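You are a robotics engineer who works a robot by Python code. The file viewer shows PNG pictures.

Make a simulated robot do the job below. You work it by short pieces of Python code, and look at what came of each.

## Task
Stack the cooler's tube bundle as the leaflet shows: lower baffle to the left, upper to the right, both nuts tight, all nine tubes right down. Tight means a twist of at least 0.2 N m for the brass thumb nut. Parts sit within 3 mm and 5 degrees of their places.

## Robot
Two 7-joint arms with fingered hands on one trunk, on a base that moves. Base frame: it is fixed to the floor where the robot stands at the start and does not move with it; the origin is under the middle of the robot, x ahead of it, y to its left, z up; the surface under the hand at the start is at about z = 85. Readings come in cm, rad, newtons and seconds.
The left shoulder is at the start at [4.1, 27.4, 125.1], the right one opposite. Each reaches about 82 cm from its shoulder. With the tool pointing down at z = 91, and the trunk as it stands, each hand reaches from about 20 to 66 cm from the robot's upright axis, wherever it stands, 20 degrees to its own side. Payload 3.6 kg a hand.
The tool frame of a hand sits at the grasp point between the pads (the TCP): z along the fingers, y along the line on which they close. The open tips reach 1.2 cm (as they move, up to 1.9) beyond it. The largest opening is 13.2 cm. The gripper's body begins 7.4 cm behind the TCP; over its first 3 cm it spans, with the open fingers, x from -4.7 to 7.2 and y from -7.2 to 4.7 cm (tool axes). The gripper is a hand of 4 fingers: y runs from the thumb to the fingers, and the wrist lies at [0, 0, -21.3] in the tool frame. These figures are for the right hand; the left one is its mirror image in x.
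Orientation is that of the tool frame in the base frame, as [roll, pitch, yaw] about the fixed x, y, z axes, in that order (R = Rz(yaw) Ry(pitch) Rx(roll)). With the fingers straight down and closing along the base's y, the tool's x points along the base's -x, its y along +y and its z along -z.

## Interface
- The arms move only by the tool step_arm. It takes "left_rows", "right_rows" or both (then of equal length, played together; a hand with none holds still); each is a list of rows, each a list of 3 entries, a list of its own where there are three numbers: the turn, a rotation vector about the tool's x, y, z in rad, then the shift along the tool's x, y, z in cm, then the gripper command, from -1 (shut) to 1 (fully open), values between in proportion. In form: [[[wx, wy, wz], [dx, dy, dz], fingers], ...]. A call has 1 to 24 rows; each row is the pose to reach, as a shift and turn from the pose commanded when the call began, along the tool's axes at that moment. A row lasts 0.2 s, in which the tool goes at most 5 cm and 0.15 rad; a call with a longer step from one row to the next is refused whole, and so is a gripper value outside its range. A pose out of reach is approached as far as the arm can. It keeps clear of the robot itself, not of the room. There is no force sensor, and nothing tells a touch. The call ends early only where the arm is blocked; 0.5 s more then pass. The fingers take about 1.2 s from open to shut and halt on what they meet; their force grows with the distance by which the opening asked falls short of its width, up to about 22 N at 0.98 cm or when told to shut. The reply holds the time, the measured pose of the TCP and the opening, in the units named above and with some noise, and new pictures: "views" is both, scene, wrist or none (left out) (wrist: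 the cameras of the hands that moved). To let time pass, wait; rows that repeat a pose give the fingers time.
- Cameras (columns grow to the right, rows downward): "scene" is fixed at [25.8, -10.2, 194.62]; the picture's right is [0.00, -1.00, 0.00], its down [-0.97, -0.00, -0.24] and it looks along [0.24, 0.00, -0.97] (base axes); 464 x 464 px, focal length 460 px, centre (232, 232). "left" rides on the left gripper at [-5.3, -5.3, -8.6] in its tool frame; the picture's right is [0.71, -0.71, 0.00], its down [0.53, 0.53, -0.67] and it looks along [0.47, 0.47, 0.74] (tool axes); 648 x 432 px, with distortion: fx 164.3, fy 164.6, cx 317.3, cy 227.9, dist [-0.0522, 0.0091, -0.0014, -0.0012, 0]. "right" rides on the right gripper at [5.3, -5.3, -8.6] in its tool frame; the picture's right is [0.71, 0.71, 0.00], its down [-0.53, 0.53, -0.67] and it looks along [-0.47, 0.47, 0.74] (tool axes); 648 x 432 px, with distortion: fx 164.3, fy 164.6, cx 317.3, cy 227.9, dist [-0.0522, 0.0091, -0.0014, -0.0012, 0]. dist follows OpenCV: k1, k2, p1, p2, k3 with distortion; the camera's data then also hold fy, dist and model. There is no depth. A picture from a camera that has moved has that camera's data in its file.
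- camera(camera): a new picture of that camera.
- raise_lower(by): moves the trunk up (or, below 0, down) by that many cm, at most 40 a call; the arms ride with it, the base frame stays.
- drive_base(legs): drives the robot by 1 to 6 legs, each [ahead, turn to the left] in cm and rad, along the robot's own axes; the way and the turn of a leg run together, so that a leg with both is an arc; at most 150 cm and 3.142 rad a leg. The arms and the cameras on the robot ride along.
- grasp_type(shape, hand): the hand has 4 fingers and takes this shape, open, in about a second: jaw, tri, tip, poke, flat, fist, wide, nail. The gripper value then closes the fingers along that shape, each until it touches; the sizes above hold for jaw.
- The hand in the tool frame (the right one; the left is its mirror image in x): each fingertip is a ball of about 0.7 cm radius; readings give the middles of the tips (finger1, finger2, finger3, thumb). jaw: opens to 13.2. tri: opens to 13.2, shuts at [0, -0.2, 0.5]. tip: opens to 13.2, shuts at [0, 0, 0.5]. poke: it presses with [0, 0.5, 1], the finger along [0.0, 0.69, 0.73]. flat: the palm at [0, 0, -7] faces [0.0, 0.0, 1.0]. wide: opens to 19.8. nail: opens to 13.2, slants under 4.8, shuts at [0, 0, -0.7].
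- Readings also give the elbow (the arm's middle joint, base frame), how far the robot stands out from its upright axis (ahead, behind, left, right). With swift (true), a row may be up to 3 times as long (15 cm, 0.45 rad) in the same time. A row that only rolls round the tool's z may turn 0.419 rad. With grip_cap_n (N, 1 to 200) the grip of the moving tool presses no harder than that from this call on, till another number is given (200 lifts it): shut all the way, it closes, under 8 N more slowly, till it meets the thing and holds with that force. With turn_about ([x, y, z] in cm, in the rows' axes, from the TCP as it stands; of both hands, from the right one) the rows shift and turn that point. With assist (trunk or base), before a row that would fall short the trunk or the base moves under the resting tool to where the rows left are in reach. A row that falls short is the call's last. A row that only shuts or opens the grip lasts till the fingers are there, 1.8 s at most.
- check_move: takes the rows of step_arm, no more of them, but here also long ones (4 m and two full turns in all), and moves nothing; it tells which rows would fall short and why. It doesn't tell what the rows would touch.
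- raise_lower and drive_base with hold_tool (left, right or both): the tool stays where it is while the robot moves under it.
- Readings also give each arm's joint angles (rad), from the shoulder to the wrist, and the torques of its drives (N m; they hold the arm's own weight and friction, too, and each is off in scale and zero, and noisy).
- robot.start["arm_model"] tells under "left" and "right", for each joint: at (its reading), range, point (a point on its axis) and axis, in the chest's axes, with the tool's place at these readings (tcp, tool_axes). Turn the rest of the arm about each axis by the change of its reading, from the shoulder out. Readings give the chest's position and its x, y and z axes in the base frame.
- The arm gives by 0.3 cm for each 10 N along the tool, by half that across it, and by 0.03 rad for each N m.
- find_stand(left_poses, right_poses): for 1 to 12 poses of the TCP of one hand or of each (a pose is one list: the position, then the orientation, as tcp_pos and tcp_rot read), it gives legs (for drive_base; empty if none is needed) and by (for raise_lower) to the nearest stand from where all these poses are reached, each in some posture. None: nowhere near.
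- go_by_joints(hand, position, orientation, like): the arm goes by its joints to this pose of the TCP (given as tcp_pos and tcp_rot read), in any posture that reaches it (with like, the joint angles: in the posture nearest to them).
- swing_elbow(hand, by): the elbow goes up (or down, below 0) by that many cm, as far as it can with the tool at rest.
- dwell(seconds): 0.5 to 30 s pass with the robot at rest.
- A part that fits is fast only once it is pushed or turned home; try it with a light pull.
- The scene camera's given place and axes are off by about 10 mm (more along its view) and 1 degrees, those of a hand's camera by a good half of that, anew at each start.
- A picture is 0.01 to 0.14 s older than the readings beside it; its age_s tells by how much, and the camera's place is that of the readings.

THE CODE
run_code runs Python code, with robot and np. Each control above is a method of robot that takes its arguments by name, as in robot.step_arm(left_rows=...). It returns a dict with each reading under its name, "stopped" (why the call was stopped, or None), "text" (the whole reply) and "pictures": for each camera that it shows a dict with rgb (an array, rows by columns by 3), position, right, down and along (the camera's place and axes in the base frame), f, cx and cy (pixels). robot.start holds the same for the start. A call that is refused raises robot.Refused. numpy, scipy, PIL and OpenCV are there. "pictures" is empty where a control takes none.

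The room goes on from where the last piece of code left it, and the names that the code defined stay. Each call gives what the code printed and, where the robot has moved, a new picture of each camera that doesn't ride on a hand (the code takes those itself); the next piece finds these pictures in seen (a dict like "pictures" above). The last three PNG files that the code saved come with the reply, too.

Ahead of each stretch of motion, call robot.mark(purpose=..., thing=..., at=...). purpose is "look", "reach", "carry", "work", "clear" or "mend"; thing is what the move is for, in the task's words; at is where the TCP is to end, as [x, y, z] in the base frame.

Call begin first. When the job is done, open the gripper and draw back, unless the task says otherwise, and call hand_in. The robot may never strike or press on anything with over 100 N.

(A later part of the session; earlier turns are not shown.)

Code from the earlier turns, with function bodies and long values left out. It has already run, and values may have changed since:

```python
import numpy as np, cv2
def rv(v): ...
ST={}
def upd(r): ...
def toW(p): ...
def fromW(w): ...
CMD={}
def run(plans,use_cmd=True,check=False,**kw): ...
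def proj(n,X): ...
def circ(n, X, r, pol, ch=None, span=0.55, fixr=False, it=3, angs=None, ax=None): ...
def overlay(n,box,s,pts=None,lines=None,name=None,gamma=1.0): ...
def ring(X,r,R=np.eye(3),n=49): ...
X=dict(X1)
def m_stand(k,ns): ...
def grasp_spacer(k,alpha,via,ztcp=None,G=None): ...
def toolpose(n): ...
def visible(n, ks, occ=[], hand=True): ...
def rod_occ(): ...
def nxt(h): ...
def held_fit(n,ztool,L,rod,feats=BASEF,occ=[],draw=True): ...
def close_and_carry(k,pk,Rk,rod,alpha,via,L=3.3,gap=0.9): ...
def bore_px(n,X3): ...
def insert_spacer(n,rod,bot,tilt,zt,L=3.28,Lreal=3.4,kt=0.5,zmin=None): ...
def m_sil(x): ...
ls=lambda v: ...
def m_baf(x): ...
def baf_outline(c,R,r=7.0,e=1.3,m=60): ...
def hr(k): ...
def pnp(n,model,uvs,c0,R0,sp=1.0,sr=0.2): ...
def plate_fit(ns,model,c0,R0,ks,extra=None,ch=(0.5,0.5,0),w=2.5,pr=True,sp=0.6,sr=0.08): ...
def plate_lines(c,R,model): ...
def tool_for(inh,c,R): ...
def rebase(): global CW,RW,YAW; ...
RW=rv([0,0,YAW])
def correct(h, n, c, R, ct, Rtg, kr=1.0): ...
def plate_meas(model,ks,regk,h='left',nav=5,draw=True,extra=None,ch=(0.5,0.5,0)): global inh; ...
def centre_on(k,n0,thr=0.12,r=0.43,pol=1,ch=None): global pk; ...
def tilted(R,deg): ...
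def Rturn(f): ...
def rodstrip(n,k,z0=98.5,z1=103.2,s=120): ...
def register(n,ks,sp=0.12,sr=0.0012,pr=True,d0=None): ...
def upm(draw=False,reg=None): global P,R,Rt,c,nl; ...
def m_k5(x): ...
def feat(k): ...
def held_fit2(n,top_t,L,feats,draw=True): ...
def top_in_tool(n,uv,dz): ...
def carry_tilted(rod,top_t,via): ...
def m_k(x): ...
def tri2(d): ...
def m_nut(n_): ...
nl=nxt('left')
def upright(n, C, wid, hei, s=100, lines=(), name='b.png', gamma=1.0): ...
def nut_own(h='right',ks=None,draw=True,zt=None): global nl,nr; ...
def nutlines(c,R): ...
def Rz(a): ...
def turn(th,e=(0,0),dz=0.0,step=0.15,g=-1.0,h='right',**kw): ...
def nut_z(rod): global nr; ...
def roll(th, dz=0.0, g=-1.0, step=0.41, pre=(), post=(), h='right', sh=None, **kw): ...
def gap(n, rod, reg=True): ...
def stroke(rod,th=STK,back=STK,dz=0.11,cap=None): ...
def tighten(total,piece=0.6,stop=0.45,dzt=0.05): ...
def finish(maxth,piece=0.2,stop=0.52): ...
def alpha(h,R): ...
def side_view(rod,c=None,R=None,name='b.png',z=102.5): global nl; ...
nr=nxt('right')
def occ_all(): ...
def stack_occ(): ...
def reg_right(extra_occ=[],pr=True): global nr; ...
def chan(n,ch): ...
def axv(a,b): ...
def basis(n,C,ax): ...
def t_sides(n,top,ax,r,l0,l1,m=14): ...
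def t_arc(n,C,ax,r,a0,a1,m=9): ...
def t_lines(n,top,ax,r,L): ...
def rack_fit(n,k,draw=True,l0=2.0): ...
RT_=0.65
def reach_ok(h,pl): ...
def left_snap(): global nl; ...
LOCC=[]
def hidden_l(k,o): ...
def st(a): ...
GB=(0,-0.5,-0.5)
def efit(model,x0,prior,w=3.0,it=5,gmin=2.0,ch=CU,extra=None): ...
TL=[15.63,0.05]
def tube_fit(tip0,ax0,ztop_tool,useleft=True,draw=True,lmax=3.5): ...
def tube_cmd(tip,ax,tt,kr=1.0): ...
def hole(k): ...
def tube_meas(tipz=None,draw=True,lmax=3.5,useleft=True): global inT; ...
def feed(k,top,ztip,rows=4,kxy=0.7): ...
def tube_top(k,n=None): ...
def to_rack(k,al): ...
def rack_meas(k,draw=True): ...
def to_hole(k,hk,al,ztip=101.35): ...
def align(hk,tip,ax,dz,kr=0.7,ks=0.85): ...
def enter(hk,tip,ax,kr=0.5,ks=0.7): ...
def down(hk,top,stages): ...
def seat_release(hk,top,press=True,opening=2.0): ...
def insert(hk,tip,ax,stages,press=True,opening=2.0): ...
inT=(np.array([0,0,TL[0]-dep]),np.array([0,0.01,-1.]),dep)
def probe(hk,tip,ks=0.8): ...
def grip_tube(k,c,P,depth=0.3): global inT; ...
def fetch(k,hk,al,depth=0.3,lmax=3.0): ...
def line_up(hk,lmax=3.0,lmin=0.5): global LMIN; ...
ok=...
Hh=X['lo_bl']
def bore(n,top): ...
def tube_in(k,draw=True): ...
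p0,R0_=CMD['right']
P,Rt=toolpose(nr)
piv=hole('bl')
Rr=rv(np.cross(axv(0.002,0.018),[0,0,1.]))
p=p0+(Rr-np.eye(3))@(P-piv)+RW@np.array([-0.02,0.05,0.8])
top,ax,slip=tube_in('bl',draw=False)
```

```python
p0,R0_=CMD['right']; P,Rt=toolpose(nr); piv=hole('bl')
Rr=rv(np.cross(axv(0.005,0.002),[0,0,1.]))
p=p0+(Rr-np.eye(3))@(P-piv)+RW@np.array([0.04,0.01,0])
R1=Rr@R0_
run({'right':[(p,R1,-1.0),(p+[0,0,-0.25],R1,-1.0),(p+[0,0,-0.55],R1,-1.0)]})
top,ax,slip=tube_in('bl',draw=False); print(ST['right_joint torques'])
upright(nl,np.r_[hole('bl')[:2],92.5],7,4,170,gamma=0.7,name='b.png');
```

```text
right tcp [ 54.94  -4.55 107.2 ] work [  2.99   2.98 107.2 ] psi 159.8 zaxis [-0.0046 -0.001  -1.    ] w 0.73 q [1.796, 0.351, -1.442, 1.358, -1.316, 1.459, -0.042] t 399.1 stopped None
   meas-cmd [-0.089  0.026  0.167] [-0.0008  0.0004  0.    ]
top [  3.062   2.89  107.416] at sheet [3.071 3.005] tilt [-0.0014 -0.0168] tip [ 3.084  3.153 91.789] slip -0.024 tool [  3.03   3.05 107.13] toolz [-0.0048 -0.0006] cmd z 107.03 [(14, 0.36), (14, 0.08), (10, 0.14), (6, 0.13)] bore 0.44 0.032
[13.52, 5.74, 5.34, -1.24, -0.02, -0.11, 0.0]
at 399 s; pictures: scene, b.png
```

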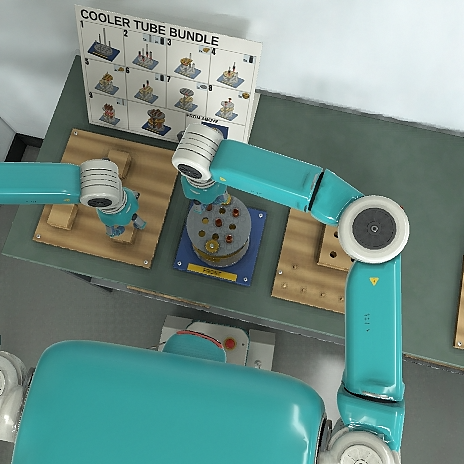

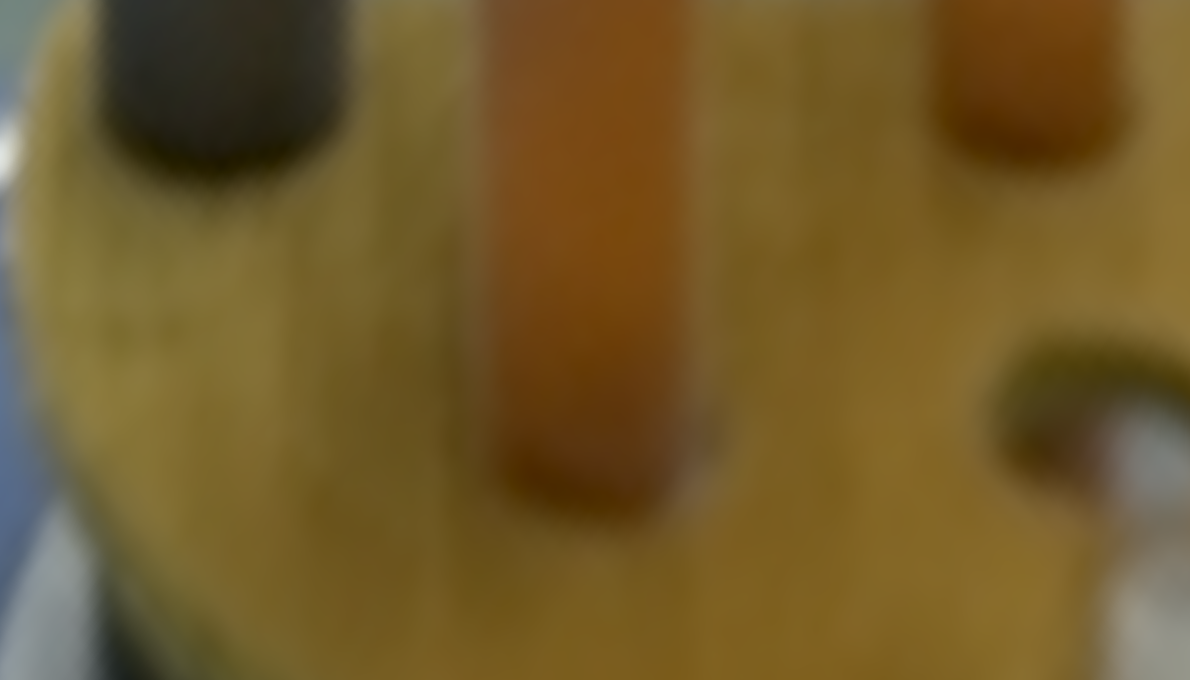

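```python
robot.mark(purpose='carry',thing='tube',at=np.r_[hole('bl')[:2],102.0].round(1).tolist())
def feed(k,top,ztip,rows=4,kxy=0.5):
    p0,R0_=CMD['right']; H=hole(k); d=(H+RW@np.array([0.0,0.0,0])-top)*kxy; d[2]=ztip+TL[0]-top[2]
    fs=np.linspace(0,1,rows+1)[1:]
    if -d[2]>2: fs=np.r_[np.linspace(0,1+0.7/d[2],rows)[1:],1+0.35/d[2],1]
    run({'right':[(p0+d*[1,1,0]*min(1,2*f)+[0,0,d[2]*f],R0_,-1.0) for f in fs]})
    return tube_in(k)
def down(hk,top,stages):
    for zt in stages:
        n=max(2,int(np.ceil((top[2]-TL[0]-zt)/1.3)))
        top,ax,slip=feed(hk,top,zt,rows=n)
        if slip>0.2 or top[2]-TL[0]>zt+0.25: print('STUCK',hk,zt); return top,False
    return top,True
top,ok=down('bl',top,(87.7,))
if ok: ok=seat_release('bl',top)
print(ok)
if ok: tip,ax,ok=fetch('t_mm','fl',-38.7,lmax=4.0)
```

```text
right tcp [ 55.1   -4.48 102.97] work [  3.12   3.09 102.97] psi 159.8 zaxis [-0.0065 -0.0004 -1.    ] w 0.73 q [1.737, 0.323, -1.485, 1.361, -1.368, 1.398, -0.031] t 400.7 stopped None
   meas-cmd [0.073 0.077 0.023] [-0.0006  0.0024  0.    ]
top [  3.046   2.975 103.225] at sheet [3.015 3.   ] tilt [ 0.0119 -0.0094] tip [ 2.861  3.122 87.597] slip -0.085 tool [  3.05   3.15 103.  ] toolz [-0.0045 -0.0016] cmd z 102.95 [] bore 0.43 0.041
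right tcp [ 54.83  -4.41 101.91] work [  2.85   3.09 101.91] psi 159.8 zaxis [-0.0046 -0.001  -1.    ] w 0.73 q [1.721, 0.318, -1.496, 1.368, -1.382, 1.382, -0.023] t 401.6 stopped None
   meas-cmd [-0.206  0.08  -0.022] [-0.0008  0.0004  0.    ]
top [  2.902   2.972 102.245] at sheet [3.015 3.   ] tilt [-0.068 -0.017] tip [ 3.964  3.237 86.653] slip -0.048 tool [  2.9    3.15 101.99] toolz [-0.0028 -0.0009] cmd z 101.93 [] bore 0.45 0.022
right tcp [ 54.84  -4.41 101.94] work [  2.86   3.09 101.94] psi 159.8 zaxis [-0.0046 -0.001  -1.    ] w 1.98 q [1.721, 0.318, -1.496, 1.367, -1.382, 1.382, -0.024] t 403.2 stopped None
   meas-cmd [-0.196  0.083  0.008] [-0.0008  0.0004  0.    ]
bl released, top (np.float64(102.307), array([-0.042,  0.048]), 0.48, 0.025)
True
right tcp [ 50.4  -39.53 104.01] work [  7.   -32.07 104.01] psi 82.6 zaxis [-0.0002  0.0031 -1.    ] w 2.18 q [1.602, 1.285, -1.616, 1.836, -1.361, 1.314, 0.787] t 406.5 stopped None
   meas-cmd [-0.009  0.085  0.07 ] [0.0029 0.0009 0.004 ]
t_mm nreg 4 top [  6.885 -31.997 102.04 ] r 0.49 rms 0.022 top-tool [ 0.038  0.018 -1.971] toolz [-0.0016  0.0042 -1.    ] [[1.72, -0.01, 0.48], [0.05, 1.77, 0.49], [-1.7, -0.01, 0.44], [0.0, -1.67, 0.43]]
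right tcp [ 50.53 -39.5  101.8 ] work [  7.12 -32.   101.8 ] psi 82.7 zaxis [ 0.0009  0.0039 -1.    ] w 1.1 q [1.56, 1.265, -1.628, 1.829, -1.396, 1.276, 0.792] t 408.4 stopped None
   meas-cmd [-0.011  0.118  0.081] [0.004 0.    0.006]
   gripped: tool [  7.01 -32.06 101.79] depth by height 0.25, by ray 0.31 w 1.1 [[1.05, 0.01, 0.5], [0.0, 1.22, 0.41], [-1.11, 0.0, 0.5], [0.01, -1.13, 0.44]] r 0.50 rms 0.056
right tcp [ 49.08  -3.33 116.63] work [ -2.99   2.75 116.63] psi 82.7 zaxis [ 0.0021  0.0038 -1.    ] w 1.1 q [2.049, 0.454, -1.456, 1.525, -1.072, 1.463, 1.41] t 412.5 stopped None
   meas-cmd [-0.05  -0.078  0.081] [ 0.0042 -0.0011  0.006 ]
tip [ -3.162   2.933 101.324] tilt [ 0.0108 -0.0077] top [ -2.992   2.812 117.027] r [0.626 0.632] L 15.704 sd [0.011 0.018 0.011 0.003 0.003] [(18, 0.47), (18, 0.38), (12, 0.16), (12, 0.06), (7, 0.12)] bore 0.46 0.022
   tool [ -2.965   2.843 116.743] top in tool [ 0.027  0.031 -0.284] axis in tool [ 0.0066 -0.0105 -0.9999]
right tcp [ 49.02  -3.18 116.53] work [ -3.09   2.88 116.53] psi 82.5 zaxis [ 0.0089 -0.0062 -0.9999] w 1.1 q [2.053, 0.445, -1.461, 1.525, -1.079, 1.461, 1.417] t 412.9 stopped None
   meas-cmd [-0.154 -0.123  0.223] [0.0034 0.0002 0.002 ]
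tip [ -3.155   3.024 101.139] tilt [ 0.0088 -0.0039] top [ -3.017   2.962 116.82 ] r [0.623 0.639] L 15.681 sd [0.01  0.018 0.013 0.003 0.003] [(19, 0.45), (18, 0.34), (12, 0.13), (12, 0.09), (7, 0.22)] bore 0.46 0.024
   tool [ -2.986   2.992 116.544] top in tool [ 0.027  0.032 -0.276] axis in tool [ 0.0096 -0.0169 -0.9998]
right tcp [ 49.17  -3.12 116.24] work [ -2.96   2.98 116.24] psi 82.7 zaxis [ 0.0138 -0.0149 -0.9998] w 1.1 q [2.056, 0.44, -1.466, 1.527, -1.086, 1.459, 1.422] t 413.4 stopped None
   meas-cmd [-0.056 -0.063  0.112] [-0.0002  0.0017  0.0051]
tip [ -2.841   2.851 100.857] tilt [-0.009   0.0135] top [ -2.983   3.063 116.59 ] r [0.613 0.627] L 15.735 sd [0.012 0.019 0.015 0.003 0.003] [(19, 0.32), (17, 0.37), (12, 0.07), (12, 0.35), (7, 0.27)] bore 0.46 0.024
   tool [ -2.943   3.085 116.314] top in tool [ 0.021  0.038 -0.276] axis in tool [-0.0013 -0.0091 -1.    ]
offset 0.207
at 413 s; pictures: scene, a.png, b.png
```

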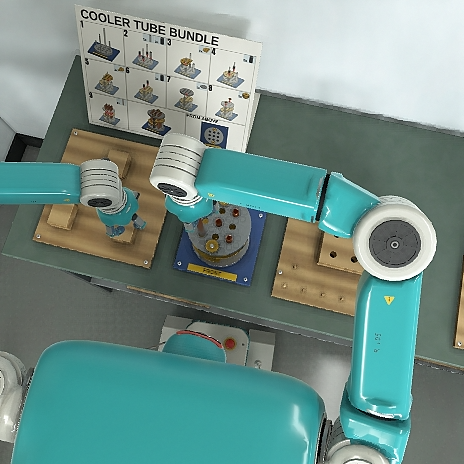

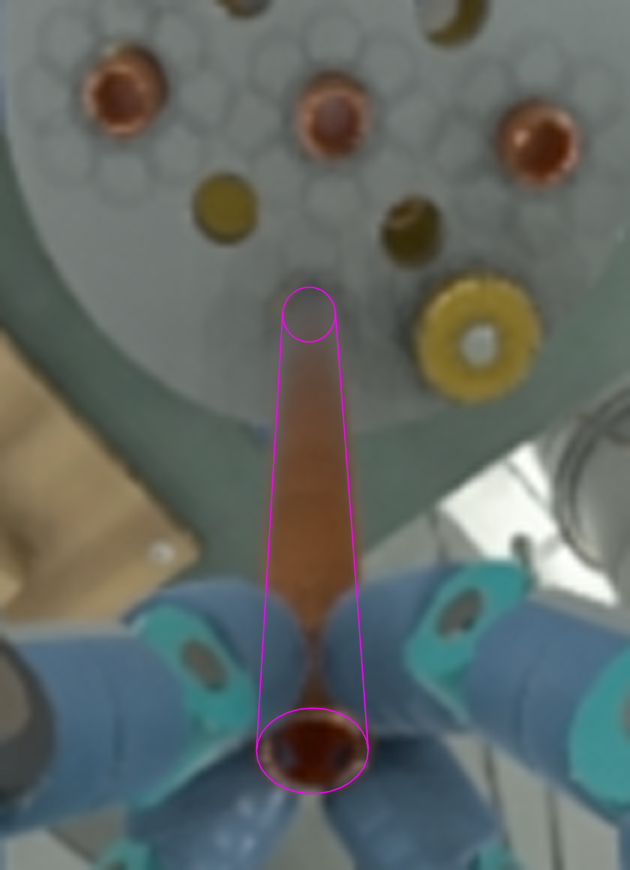

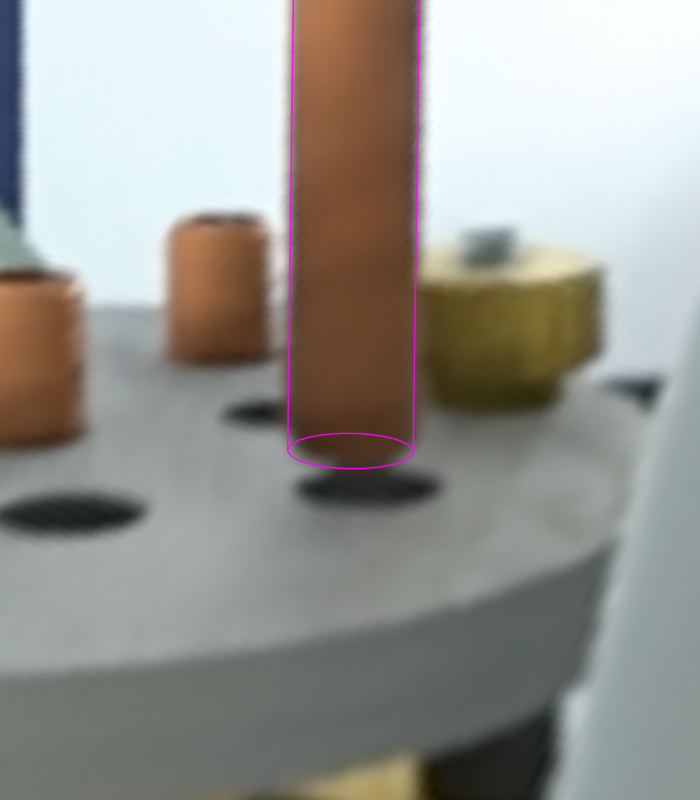

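```python
p0,R0_=CMD['right']; P,Rt=toolpose(nr)
Rr=rv(np.cross(ax,[0,0,1.])*1.0)
p=p0+(hole('fl')-top)*[1,1,0]+[0,0,0.1]
run({'right':[(p,Rr@R0_,-1.0)]*2})
tip,ax,top=tube_meas(lmax=4.0,draw=False)
for i in range(2):
    upd(robot.dwell(seconds=0.8)); tip,ax,top=tube_meas(lmax=4.0)
```

```text
Traceback (most recent call last):
  File "code160", line 4, in <module>
    run({'right':[(p,Rr@R0_,-1.0)]*2})
    ~~~^^^^^^^^^^^^^^^^^^^^^^^^^^^^^^^
Refused: row 1 steps farther than a row can; nothing moved
at 413 s; pictures: scene
```

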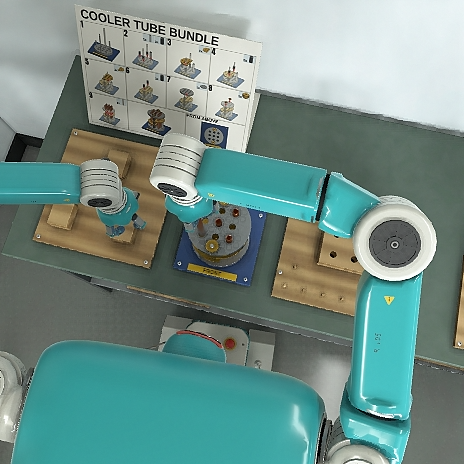

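```python
top=tip+ax*TL[0]
p0,R0_=CMD['right']; P,Rt=toolpose(nr)
Rr=rv(np.cross(ax,[0,0,1.])*1.0)
p=p0+(hole('fl')-top)*[1,1,0]+[0,0,0.1]; print(RW.T@(p-p0),toW(p0))
assert np.linalg.norm(p-p0)<0.4
run({'right':[(p,Rr@R0_,-1.0)]*2})
tip,ax,top=tube_meas(lmax=4.0,draw=False)
for i in range(2):
    upd(robot.dwell(seconds=0.8)); tip,ax,top=tube_meas(lmax=4.0)
```

```text
[-0.00295967 -0.06176446  0.1       ] [ -2.90219115   3.0408678  116.12841415]
right tcp [ 49.03  -3.11 116.37] work [ -3.1    2.95 116.37] psi 82.5 zaxis [ 0.0143  0.0042 -0.9999] w 1.05 q [2.051, 0.45, -1.459, 1.539, -1.086, 1.447, 1.426] t 413.9 stopped None
   meas-cmd [-0.191 -0.025  0.142] [ 0.005  -0.0033  0.003 ]
tip [ -2.832   3.142 100.965] tilt [-0.0151 -0.0069] top [ -3.069   3.033 116.67 ] r [0.62  0.636] L 15.707 sd [0.011 0.017 0.017 0.003 0.003] [(19, 0.35), (17, 0.3), (12, 0.12), (12, 0.16), (7, 0.35)] bore 0.46 0.018
   tool [ -3.032   3.062 116.407] top in tool [ 0.024  0.037 -0.264] axis in tool [ 0.0003  0.0018 -1.    ]
tip [ -2.812   3.059 100.933] tilt [-0.0157 -0.0025] top [ -3.059   3.02  116.652] r [0.621 0.631] L 15.721 sd [0.011 0.018 0.015 0.003 0.003] [(19, 0.39), (18, 0.41), (12, 0.09), (12, 0.23), (7, 0.24)] bore 0.46 0.013
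   tool [ -3.022   3.049 116.389] top in tool [ 0.024  0.037 -0.263] axis in tool [-0.0037  0.0027 -1.    ]
tip [ -2.863   3.11  100.937] tilt [-0.0123 -0.0063] top [ -3.056   3.01  116.673] r [0.619 0.636] L 15.737 sd [0.011 0.018 0.014 0.003 0.003] [(18, 0.46), (18, 0.36), (12, 0.12), (12, 0.13), (7, 0.28)] bore 0.46 0.013
   tool [ -3.021   3.049 116.405] top in tool [ 0.034  0.036 -0.268] axis in tool [ 0.0005 -0.0004 -1.    ]
at 416 s; pictures: scene, a.png, b.png
```

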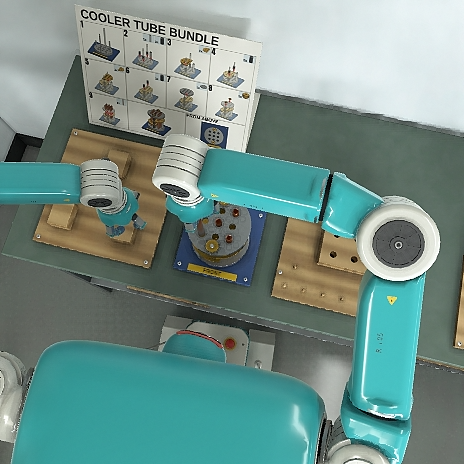

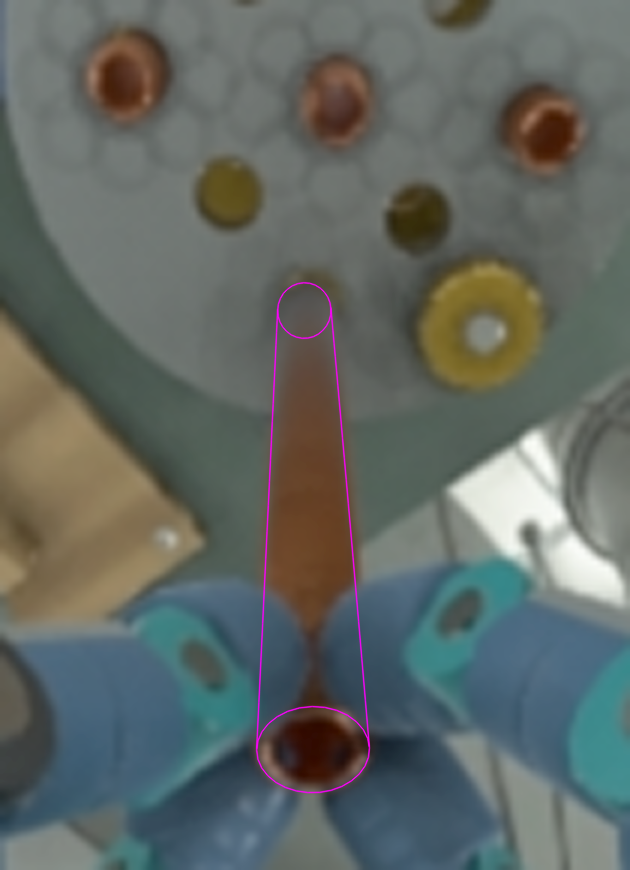

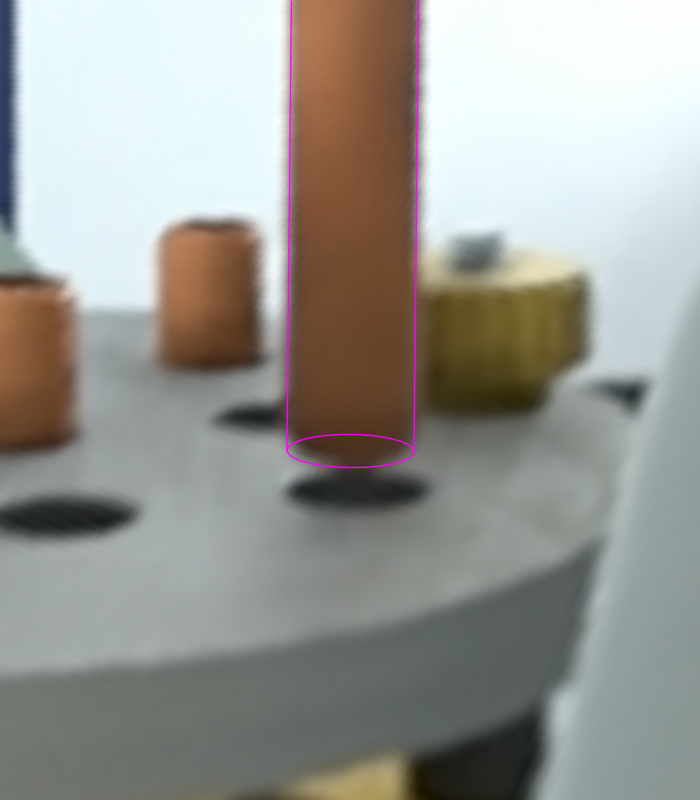

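```python
def upright_hand(hk,dz=None,k=0.9,wait=1.0,tipz=None):
    # hand axis upright and through the hole, judged by the registered hand pose; gentle rows
    p0,R0_=CMD['right']; P,Rt=toolpose(nr); t0=P+Rt@(inT[0]+inT[1]*TL[0])
    w=np.cross(-Rt[:,2],[0,0,1.])*k; d=(hole(hk)-t0)*[1,1,0]*k
    if dz is not None: d[2]=100.58+dz-(t0[2]-TL[0])
    assert np.linalg.norm(d)<1.2
    fs=(0.25,0.75,1.0)+(1.0,)*int(round(wait/0.2))
    run({'right':[(p0+d*f,rv(w*f)@R0_,-1.0) for f in fs]})
upright_hand('fl',0.35)
tip,ax,top=tube_meas(lmax=4.0)
```

```text
right tcp [ 49.11  -3.2  116.35] work [ -3.     2.89 116.35] psi 82.5 zaxis [-0.0043  0.0026 -1.    ] w 1.06 q [2.044, 0.447, -1.457, 1.52, -1.072, 1.461, 1.41] t 417.6 stopped None
   meas-cmd [-0.155 -0.084  0.127] [0.0043 0.0029 0.003 ]
tip [ -3.082   3.043 100.921] tilt [ 0.0051 -0.0041] top [ -3.002   2.979 116.652] r [0.626 0.639] L 15.732 sd [0.011 0.018 0.015 0.003 0.003] [(18, 0.43), (17, 0.36), (12, 0.19), (12, 0.09), (7, 0.21)] bore 0.47 0.017
   tool [ -2.966   3.018 116.385] top in tool [ 0.035  0.041 -0.267] axis in tool [ 0.0033  0.0013 -1.    ]
at 418 s; pictures: scene, a.png, b.png
```

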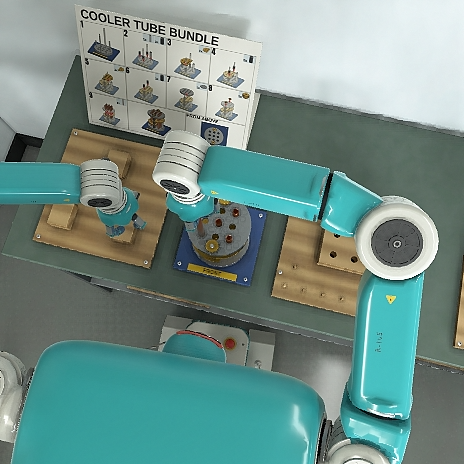

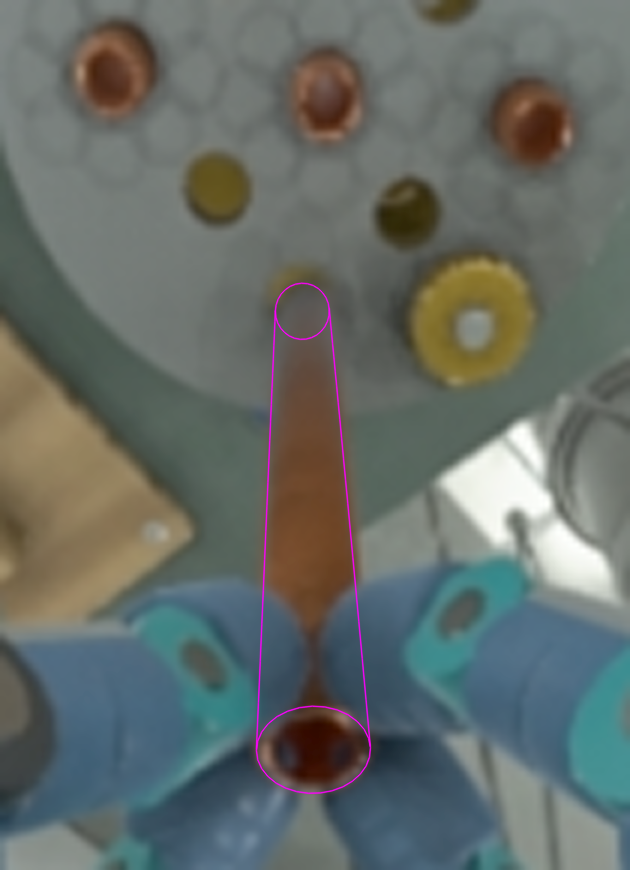

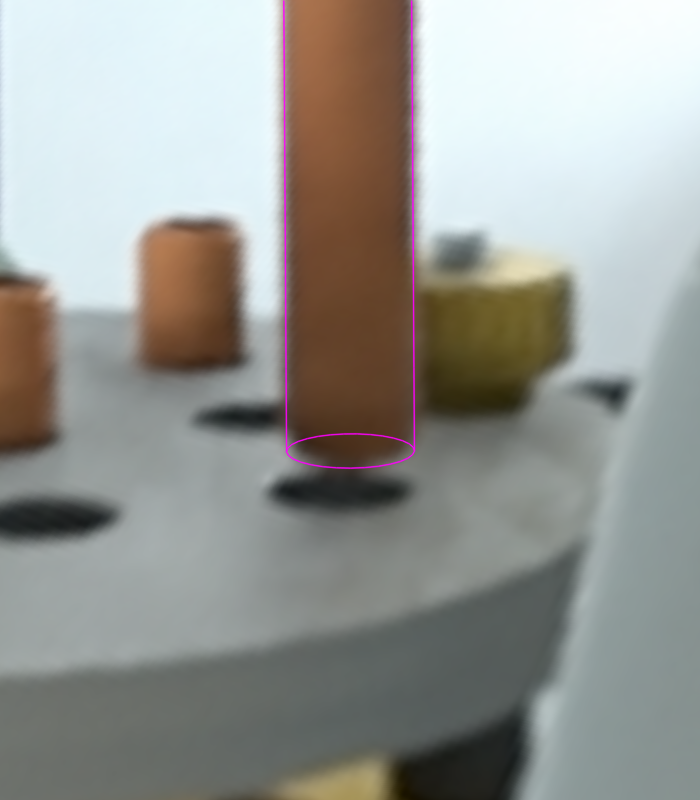

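```python
def probe(hk,tip,ks=0.7):
    p0,R0_=CMD['right']; d=(hole(hk)-tip)*ks; d[2]=100.15-tip[2]
    run({'right':[(p0+d*f,R0_,-1.0) for f in ([.3,.3,.05],[.8,.8,.15],[1,1,.35],[1,1,.65],[1,1,1])]})
    top,ax,slip=tube_in(hk); print(ST['right_joint torques'])
    return top,(top[2]-TL[0]<100.42 and slip<0.1)
top,ok=probe('fl',tip); print(ok)
if ok:
    top,ok=down('fl',top,(92.55,))
    _,ax,_=tube_in('fl',draw=False)
    upright(nl,np.r_[hole('fl')[:2],93.5],6,7,120,lines=t_lines(nl,top,ax,0.65,TL[0])+[ring(X['lo_fl'],0.74,RW)],gamma=0.7,name='a.png')
```

```text
right tcp [ 49.4   -3.3  115.53] work [ -2.69   2.86 115.53] psi 82.6 zaxis [-0.0063  0.0028 -1.    ] w 1.05 q [2.033, 0.44, -1.466, 1.524, -1.082, 1.449, 1.412] t 419.1 stopped None
   meas-cmd [ 0.083 -0.081  0.078] [0.0041 0.0049 0.004 ]
top [ -2.849   3.016 115.897] at sheet [-3.009  3.115] tilt [ 0.0105 -0.0065] tip [ -3.012   3.117 100.268] slip 0.027 tool [ -2.84   3.06 115.6 ] toolz [-0.0056  0.0011] cmd z 115.45 [(11, 0.37), (10, 0.29), (10, 0.18), (10, 0.07)] bore 0.47 0.026
[12.12, 5.73, 4.96, -2.49, 0.03, 0.0, 0.02]
True
right tcp [ 49.3   -3.15 107.84] work [ -2.82   2.98 107.84] psi 82.5 zaxis [-0.0042  0.0036 -1.    ] w 1.06 q [1.93, 0.398, -1.552, 1.593, -1.196, 1.312, 1.468] t 421.0 stopped None
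   meas-cmd [0.018 0.049 0.105] [0.0053 0.003  0.003 ]
top [ -2.922   3.036 108.154] at sheet [-2.993  3.084] tilt [ 0.0094 -0.0063] tip [-3.069  3.135 92.525] slip -0.038 tool [ -2.87   3.05 107.92] toolz [-0.006   0.0007] cmd z 107.74 [(14, 0.09), (14, 0.22), (10, 0.19), (10, 0.04)] bore 0.47 0.024
top [ -2.922   3.036 108.156] at sheet [-2.993  3.085] tilt [ 0.0094 -0.0064] tip [-3.068  3.136 92.527] slip -0.039 tool [ -2.86   3.05 107.93] toolz [-0.0059  0.0008] cmd z 107.74 [(14, 0.1), (14, 0.21), (10, 0.16), (10, 0.05)] bore 0.47 0.021
at 421 s; pictures: scene, b.png, a.png
```

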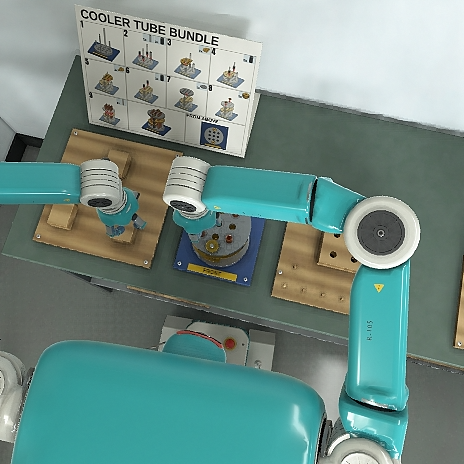

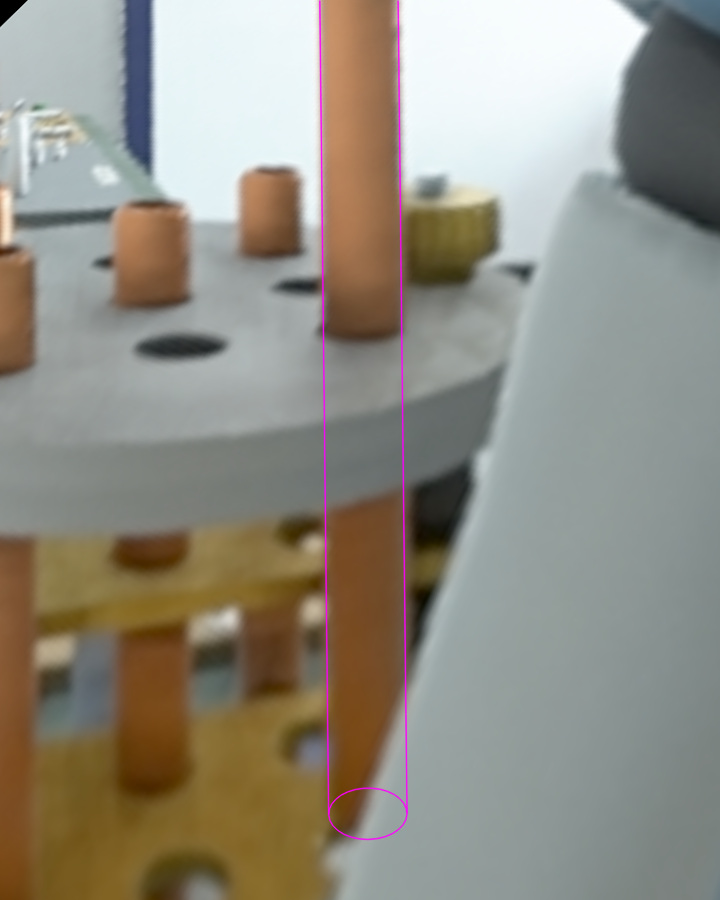

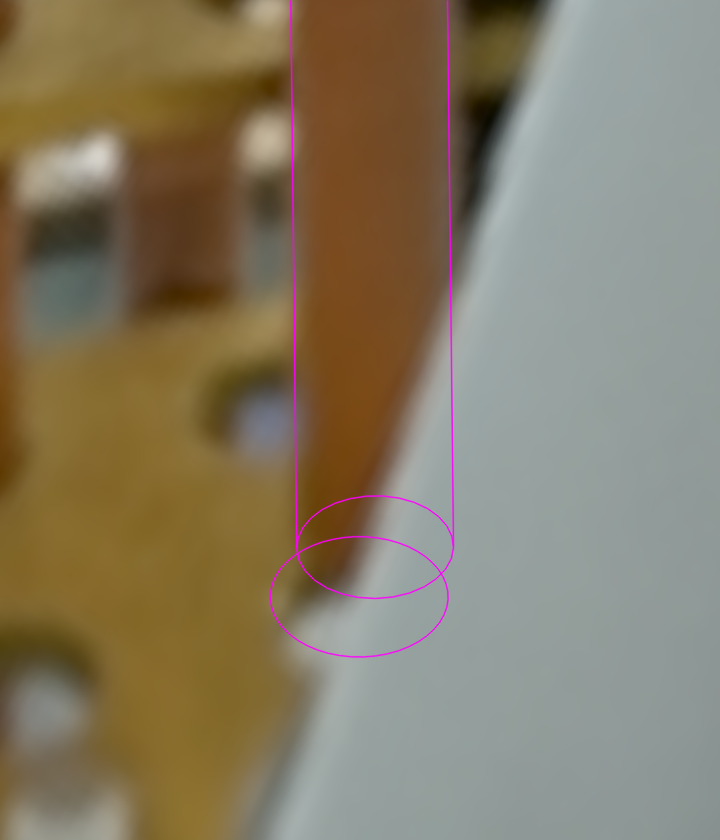

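```python
def probe_low(hk,top,ax,zplate=92.05,k=0.7):
    p0,R0_=CMD['right']; P,Rt=toolpose(nr); piv=hole(hk)
    a=0.5*(ax-Rt[:,2]); w=np.cross(a/np.linalg.norm(a),[0,0,1.])*k
    d=((hole(hk)-top)*[1,1,0])*k; d[2]=zplate-0.38-(top[2]-TL[0])
    run({'right':[(p0+d*f,rv(w*f[0])@R0_,-1.0) for f in ([.4,.4,.03],[1,1,.1],[1,1,.3],[1,1,.65],[1,1,1])]})
    top,ax,slip=tube_in(hk); print(ST['right_joint torques'])
    return top,ax,(top[2]-TL[0]<zplate-0.15 and slip<0.1)
top,ax,ok=probe_low('fl',top,ax); print(ok)
```

```text
right tcp [ 49.15  -3.19 107.12] work [ -2.96   2.91 107.12] psi 82.5 zaxis [ 0.003  -0.0044 -1.    ] w 1.08 q [1.927, 0.389, -1.566, 1.602, -1.215, 1.302, 1.482] t 422.5 stopped None
   meas-cmd [-0.074 -0.001  0.239] [ 0.0018 -0.0006  0.0031]
top [ -2.985   2.968 107.379] at sheet [-2.999  3.043] tilt [ 0.0021 -0.0111] tip [-3.018  3.141 91.75 ] slip -0.008 tool [ -2.93   2.99 107.12] toolz [ 0.004  -0.0065] cmd z 106.88 [(14, 0.14), (14, 0.18), (10, 0.13), (10, 0.06)] bore 0.47 0.026
[12.45, 5.15, 5.28, -1.96, -0.04, -0.09, -0.01]
True
at 423 s; pictures: scene, b.png
```

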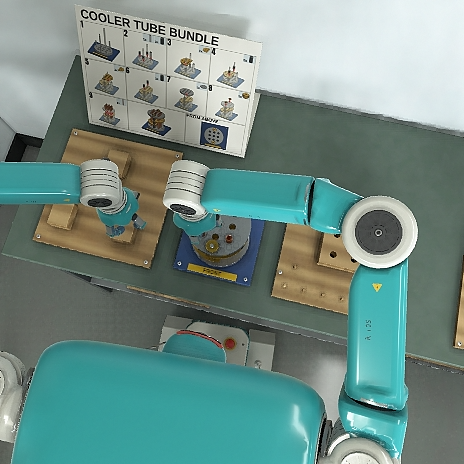

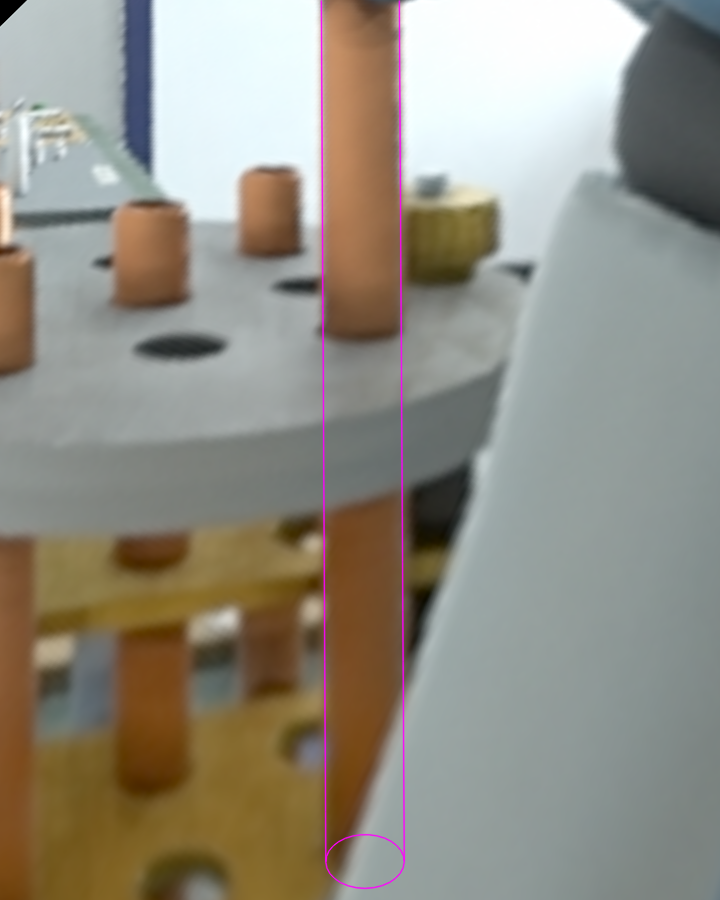

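```python
top,ok=down('fl',top,(87.7,))
if ok: ok=seat_release('fl',top)
print(ok)
def line_up(hk,lmax=3.0):
    upd(robot.dwell(seconds=1.2))
    tip,ax,top=tube_meas(lmax=lmax)
    off=np.linalg.norm((tip-hole(hk))[:2])
    if off>0.13 or np.linalg.norm(ax[:2])>0.01:
        upright_hand(hk,0.4); tip,ax,top=tube_meas(lmax=lmax); off=np.linalg.norm((tip-hole(hk))[:2])
    print('offset %.3f'%off)
    return tip,ax,off<0.18
if ok: tip,ax,ok=fetch('t_bm','mr',0,lmax=4.0)
```

```text
right tcp [ 49.22  -3.17 103.06] work [ -2.9    2.94 103.06] psi 82.5 zaxis [ 0.003  -0.0044 -1.    ] w 1.09 q [1.869, 0.353, -1.616, 1.607, -1.279, 1.237, 1.508] t 424.0 stopped None
   meas-cmd [-0.01   0.019  0.228] [ 0.0018 -0.0006  0.0031]
top [ -3.005   3.019 103.251] at sheet [-2.985  3.   ] tilt [-0.0075  0.0071] tip [-2.887  2.908 87.622] slip 0.015 tool [ -2.97   3.05 102.97] toolz [ 0.004  -0.0065] cmd z 102.83 [] bore 0.46 0.024
right tcp [ 49.01  -3.13 102.02] work [ -3.11   2.93 102.02] psi 82.5 zaxis [ 0.003  -0.0044 -1.    ] w 1.17 q [1.855, 0.346, -1.628, 1.607, -1.295, 1.222, 1.511] t 424.9 stopped None
   meas-cmd [-0.224  0.007  0.229] [ 0.0018 -0.0006  0.0031]
top [ -3.005   2.949 102.305] at sheet [-2.985  3.   ] tilt [-0.0115 -0.0295] tip [-2.826  3.411 86.683] slip 0.025 tool [ -2.97   2.99 102.01] toolz [ 0.0029 -0.0039] cmd z 101.79 [] bore 0.46 0.033
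right tcp [ 49.    -3.15 102.01] work [ -3.12   2.91 102.01] psi 82.5 zaxis [ 0.003  -0.0044 -1.    ] w 1.86 q [1.855, 0.346, -1.628, 1.607, -1.295, 1.223, 1.511] t 426.2 stopped None
   meas-cmd [-0.229 -0.014  0.219] [ 0.0018 -0.0006  0.0031]
fl released, top (np.float64(102.18), array([0.014, 0.018]), 0.478, 0.03)
True
right tcp [ 55.26 -40.84 103.99] work [ 12.03 -32.17 103.99] psi 121.0 zaxis [-0.0017  0.006  -1.    ] w 2.05 q [1.6, 1.171, -1.616, 1.593, -1.325, 1.342, -0.016] t 429.5 stopped None
   meas-cmd [ 0.023 -0.017  0.05 ] [ 0.0054  0.0031 -0.0015]
t_bm nreg 6 top [ 11.909 -31.972 102.04 ] r 0.47 rms 0.026 top-tool [ 0.011  0.1   -2.008] toolz [-0.002   0.0047 -1.    ] [[1.69, 0.0, 0.51], [0.02, 1.76, 0.58], [-1.67, 0.02, 0.49], [0.03, -1.68, 0.45]]
right tcp [ 55.31 -40.68 101.67] work [ 12.04 -32.   101.67] psi 121.0 zaxis [-0.0017  0.006  -1.    ] w 1.02 q [1.562, 1.152, -1.627, 1.59, -1.353, 1.3, -0.005] t 431.3 stopped None
   meas-cmd [-0.048  0.054 -0.012] [ 0.0054  0.0031 -0.0015]
   gripped: tool [ 11.97 -31.92 101.74] depth by height 0.30, by ray 0.53 w 1.02 [[1.09, 0.02, 0.51], [-0.05, 1.18, 0.49], [-1.25, 0.01, 0.53], [0.01, -1.03, 0.47]] r 0.48 rms 0.042
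right tcp [ 50.61  -9.81 116.39] work [  0.05  -3.17 116.39] psi 121.0 zaxis [-0.0007  0.0042 -1.    ] w 1.01 q [2.012, 0.623, -1.497, 1.62, -1.079, 1.454, 0.648] t 435.2 stopped None
   meas-cmd [-0.005  0.001 -0.024] [ 0.004   0.0017 -0.0015]
tip [  0.034  -2.966 101.102] tilt [-0.009  -0.0079] top [ -0.109  -3.091 116.893] r [0.632 0.653] L 15.792 sd [0.011 0.017 0.03  0.004 0.002] [(18, 0.41), (22, 0.18), (12, 0.84), (12, 0.11), (3, 1.83)] bore 0.47 0.013
   tool [ -0.038  -3.036 116.451] top in tool [-0.012  0.088 -0.442] axis in tool [-0.0036  0.0094 -0.9999]
right tcp [ 50.7   -9.65 116.48] work [  0.1   -2.99 116.48] psi 121.0 zaxis [-0.0012 -0.003  -1.    ] w 1.06 q [2.014, 0.613, -1.501, 1.607, -1.08, 1.461, 0.646] t 438.5 stopped None
   meas-cmd [-0.066  0.097  0.187] [ 0.0003  0.0006 -0.0015]
tip [  0.15   -2.948 101.188] tilt [-0.008  -0.0015] top [  0.025  -2.972 116.887] r [0.632 0.655] L 15.700 sd [0.011 0.016 0.035 0.004 0.002] [(20, 0.27), (22, 0.23), (12, 0.23), (12, 0.13), (4, 1.4)] bore 0.47 0.015
   tool [  0.1    -2.919 116.443] top in tool [-0.014  0.092 -0.444] axis in tool [-0.0023  0.009  -1.    ]
offset 0.145
at 438 s; pictures: scene, a.png, b.png
```

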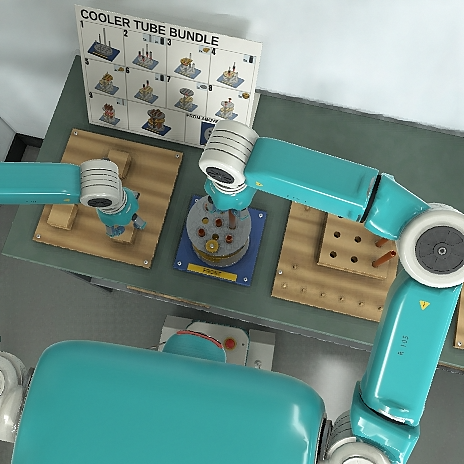

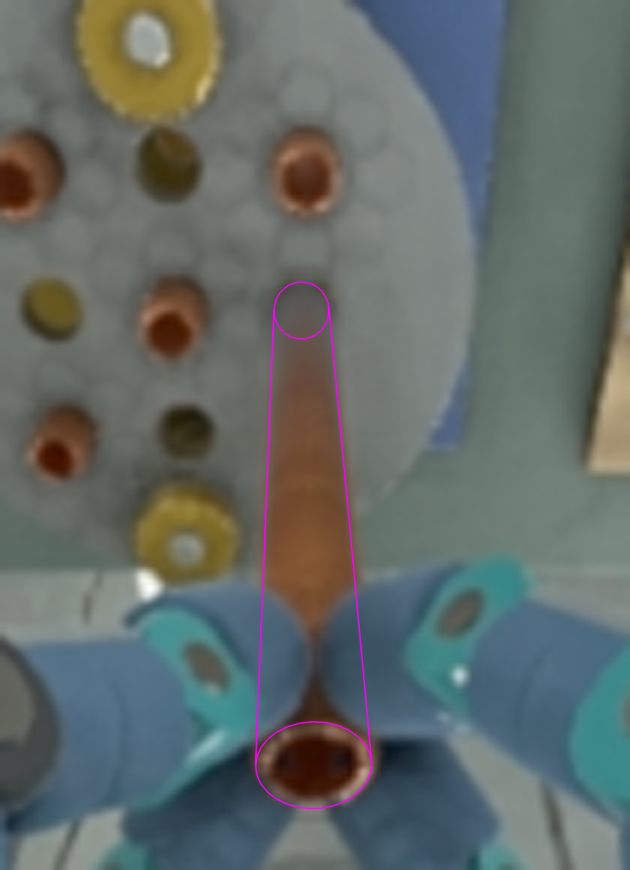

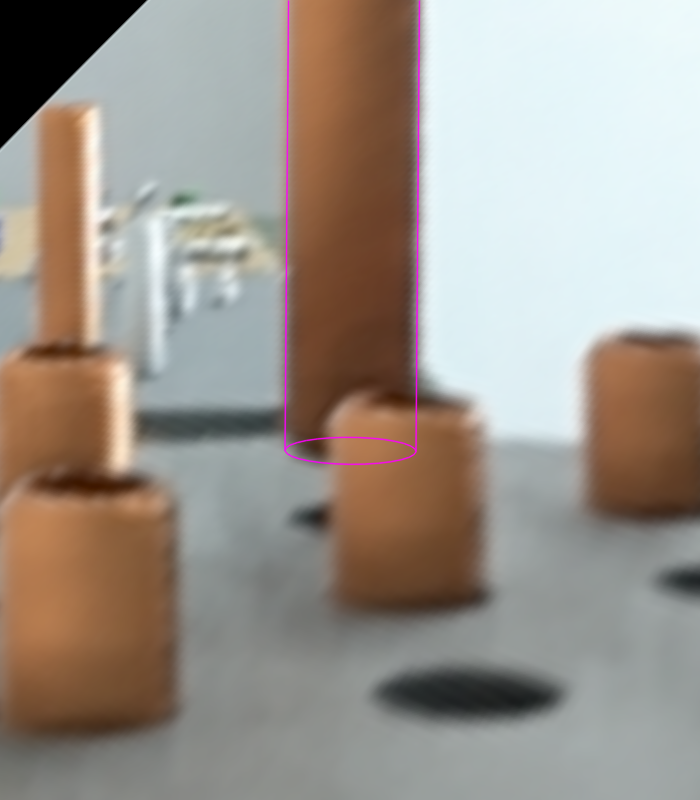

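```python
top,ok=probe('mr',tip,ks=0.85); print(ok)
if ok: top,ok=down('mr',top,(95.55,))
if ok: top,ok=down('mr',top,(87.75,))
if ok: ok=seat_release('mr',top,opening=1.85)
print(ok)
```

```text
right tcp [ 50.61  -9.84 115.42] work [  0.06  -3.2  115.42] psi 121.0 zaxis [-0.0012 -0.003  -1.    ] w 1.04 q [1.998, 0.616, -1.51, 1.632, -1.096, 1.44, 0.656] t 440.0 stopped None
   meas-cmd [ 0.007 -0.064  0.164] [ 0.0003  0.0006 -0.0015]
top [ -0.044  -3.155 115.8  ] at sheet [ 0.071 -3.01 ] tilt [-0.0075 -0.0095] tip [  0.074  -3.006 100.171] slip 0.021 tool [  0.01  -3.09 115.33] toolz [ 0.0006 -0.0046] cmd z 115.26 [(12, 0.22), (14, 0.43), (10, 0.09), (10, 0.14)] bore 0.47 0.011
[12.78, 5.47, 5.24, -2.49, 0.04, -0.03, 0.02]
True
right tcp [ 50.7   -9.7  110.63] work [  0.11  -3.04 110.63] psi 121.0 zaxis [-0.0012 -0.003  -1.    ] w 1.02 q [1.936, 0.588, -1.553, 1.67, -1.169, 1.361, 0.691] t 441.5 stopped None
   meas-cmd [ 0.031  0.016 -0.006] [ 0.0003  0.0006 -0.0015]
top [ -0.025  -2.983 111.231] at sheet [ 0.021 -2.914] tilt [-0.0043 -0.0065] tip [ 0.043 -2.881 95.601] slip -0.014 tool [  0.06  -2.92 110.8 ] toolz [-0.0005 -0.0049] cmd z 110.64 [(14, 0.14), (14, 0.27), (10, 0.09), (10, 0.06)] bore 0.47 0.012
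right tcp [ 50.54  -9.73 102.85] work [ -0.04  -3.11 102.85] psi 121.0 zaxis [-0.0012 -0.003  -1.    ] w 1.03 q [1.824, 0.531, -1.637, 1.7, -1.304, 1.237, 0.745] t 443.8 stopped None
   meas-cmd [-0.137 -0.043  0.065] [ 0.0003  0.0006 -0.0015]
top [ -0.064  -3.038 103.365] at sheet [ 0.015 -3.   ] tilt [-0.0284 -0.0136] tip [ 0.379 -2.826 87.743] slip -0.016 tool [  0.01  -2.97 102.94] toolz [ 0.0004 -0.0031] cmd z 102.79 [] bore 0.47 0.028
right tcp [ 50.67  -9.7  101.79] work [  0.08  -3.05 101.79] psi 121.0 zaxis [ 0.001  -0.0029 -1.    ] w 1.01 q [1.806, 0.52, -1.649, 1.698, -1.323, 1.22, 0.75] t 444.9 stopped None
   meas-cmd [-0.018  0.017  0.16 ] [ 0.001  -0.0016 -0.0015]
top [ -0.051  -3.003 102.288] at sheet [ 0.015 -3.   ] tilt [-0.0386 -0.002 ] tip [ 0.552 -2.972 86.67 ] slip -0.011 tool [  0.02  -2.92 101.85] toolz [ 0.0005 -0.0026] cmd z 101.63 [] bore 0.46 0.022
right tcp [ 50.68  -9.66 101.65] work [  0.08  -3.01 101.65] psi 121.0 zaxis [-0.0012 -0.003  -1.    ] w 1.79 q [1.806, 0.52, -1.649, 1.698, -1.323, 1.22, 0.75] t 446.0 stopped None
   meas-cmd [-0.018  0.058  0.02 ] [ 0.0003  0.0006 -0.0015]
mr released, top (np.float64(102.246), array([ 0.   , -0.009]), 0.483, 0.031)
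True
at 446 s; pictures: scene, b.png
```

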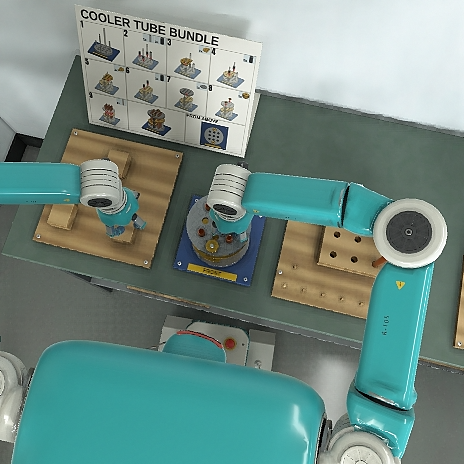

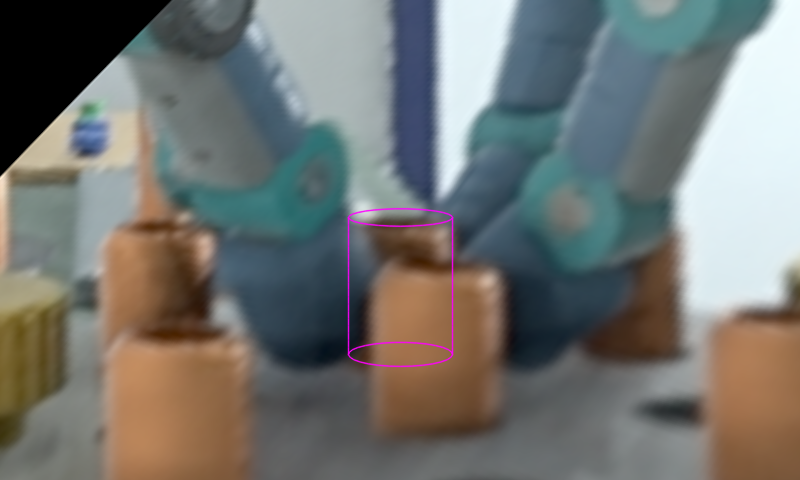

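```python
def line_up(hk,lmax=3.0):
    upd(robot.dwell(seconds=1.2))
    tip,ax,top=tube_meas(lmax=lmax)
    off=np.linalg.norm((tip-hole(hk))[:2])
    if off>0.2 or np.linalg.norm(ax[:2])>0.016:
        upright_hand(hk,0.4); tip,ax,top=tube_meas(lmax=lmax); off=np.linalg.norm((tip-hole(hk))[:2])
    print('offset %.3f'%off)
    return tip,ax,off<0.2
BIAS=RW@np.array([0.04,-0.12,0])
tip,ax,ok=fetch('t_fr','ml',0,lmax=4.0)
```

```text
right tcp [ 44.43 -43.23 103.97] work [  2.1  -37.09 103.97] psi 121.2 zaxis [ 0.006 -0.001 -1.   ] w 2.12 q [1.669, 1.503, -1.742, 2.032, -1.375, 1.255, 0.079] t 449.2 stopped None
   meas-cmd [0.087 0.006 0.03 ] [ 0.0004 -0.0061  0.0015]
t_fr nreg 5 top [  1.812 -36.965 102.04 ] r 0.49 rms 0.020 top-tool [-0.074 -0.005 -1.947] toolz [ 0.0051  0.0016 -1.    ] [[1.68, 0.0, 0.46], [-0.11, 1.66, 0.49], [-1.66, 0.0, 0.5], [0.01, -1.83, 0.52]]
right tcp [ 44.36 -43.2  101.77] work [  2.02 -37.08 101.77] psi 121.2 zaxis [ 0.005   0.0007 -1.    ] w 1.06 q [1.623, 1.482, -1.756, 2.03, -1.415, 1.21, 0.093] t 451.0 stopped None
   meas-cmd [-0.033  0.031  0.027] [ 0.0018 -0.0047  0.0015]
   gripped: tool [  1.92 -36.93 101.83] depth by height 0.21, by ray 0.34 w 1.06 [[1.05, 0.03, 0.53], [0.04, 1.1, 0.52], [-1.15, -0.05, 0.46], [0.01, -1.25, 0.53]] r 0.48 rms 0.010
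right tcp [ 51.79  -3.78 116.69] work [ -0.26   2.97 116.69] psi 121.0 zaxis [-0.0005  0.0079 -1.    ] w 1.09 q [2.077, 0.433, -1.538, 1.414, -1.025, 1.438, 0.623] t 455.3 stopped None
   meas-cmd [-0.311  0.088  0.133] [ 0.0075  0.0024 -0.0005]
tip [  0.007   2.932 101.293] tilt [-0.0119  0.0129] top [ -0.18    3.135 116.942] r [0.625 0.664] L 15.651 sd [0.01  0.018 0.015 0.003 0.002] [(21, 0.25), (22, 0.29), (12, 0.12), (9, 0.4), (7, 0.55)] bore 0.47 0.017
   tool [ -0.116   3.06  116.662] top in tool [-0.098 -0.009 -0.279] axis in tool [-0.0206 -0.0065 -0.9998]
right tcp [ 52.14  -3.99 116.44] work [  0.13   2.85 116.44] psi 121.3 zaxis [ 0.0026 -0.0031 -1.    ] w 1.07 q [2.073, 0.433, -1.543, 1.412, -1.03, 1.442, 0.62] t 458.6 stopped None
   meas-cmd [-0.096  0.089  0.194] [ 0.0032 -0.005   0.0045]
tip [  0.161   2.732 101.091] tilt [-0.0021  0.0109] top [  0.129   2.903 116.744] r [0.613 0.665] L 15.653 sd [0.012 0.027 0.012 0.003 0.004] [(19, 0.63), (20, 0.29), (12, 0.11), (8, 0.4), (7, 0.28)] bore 0.47 0.020
   tool [  0.102   2.825 116.379] top in tool [-0.035 -0.073 -0.365] axis in tool [-0.0065 -0.0057 -1.    ]
offset 0.305
at 459 s; pictures: scene, a.png, b.png
```

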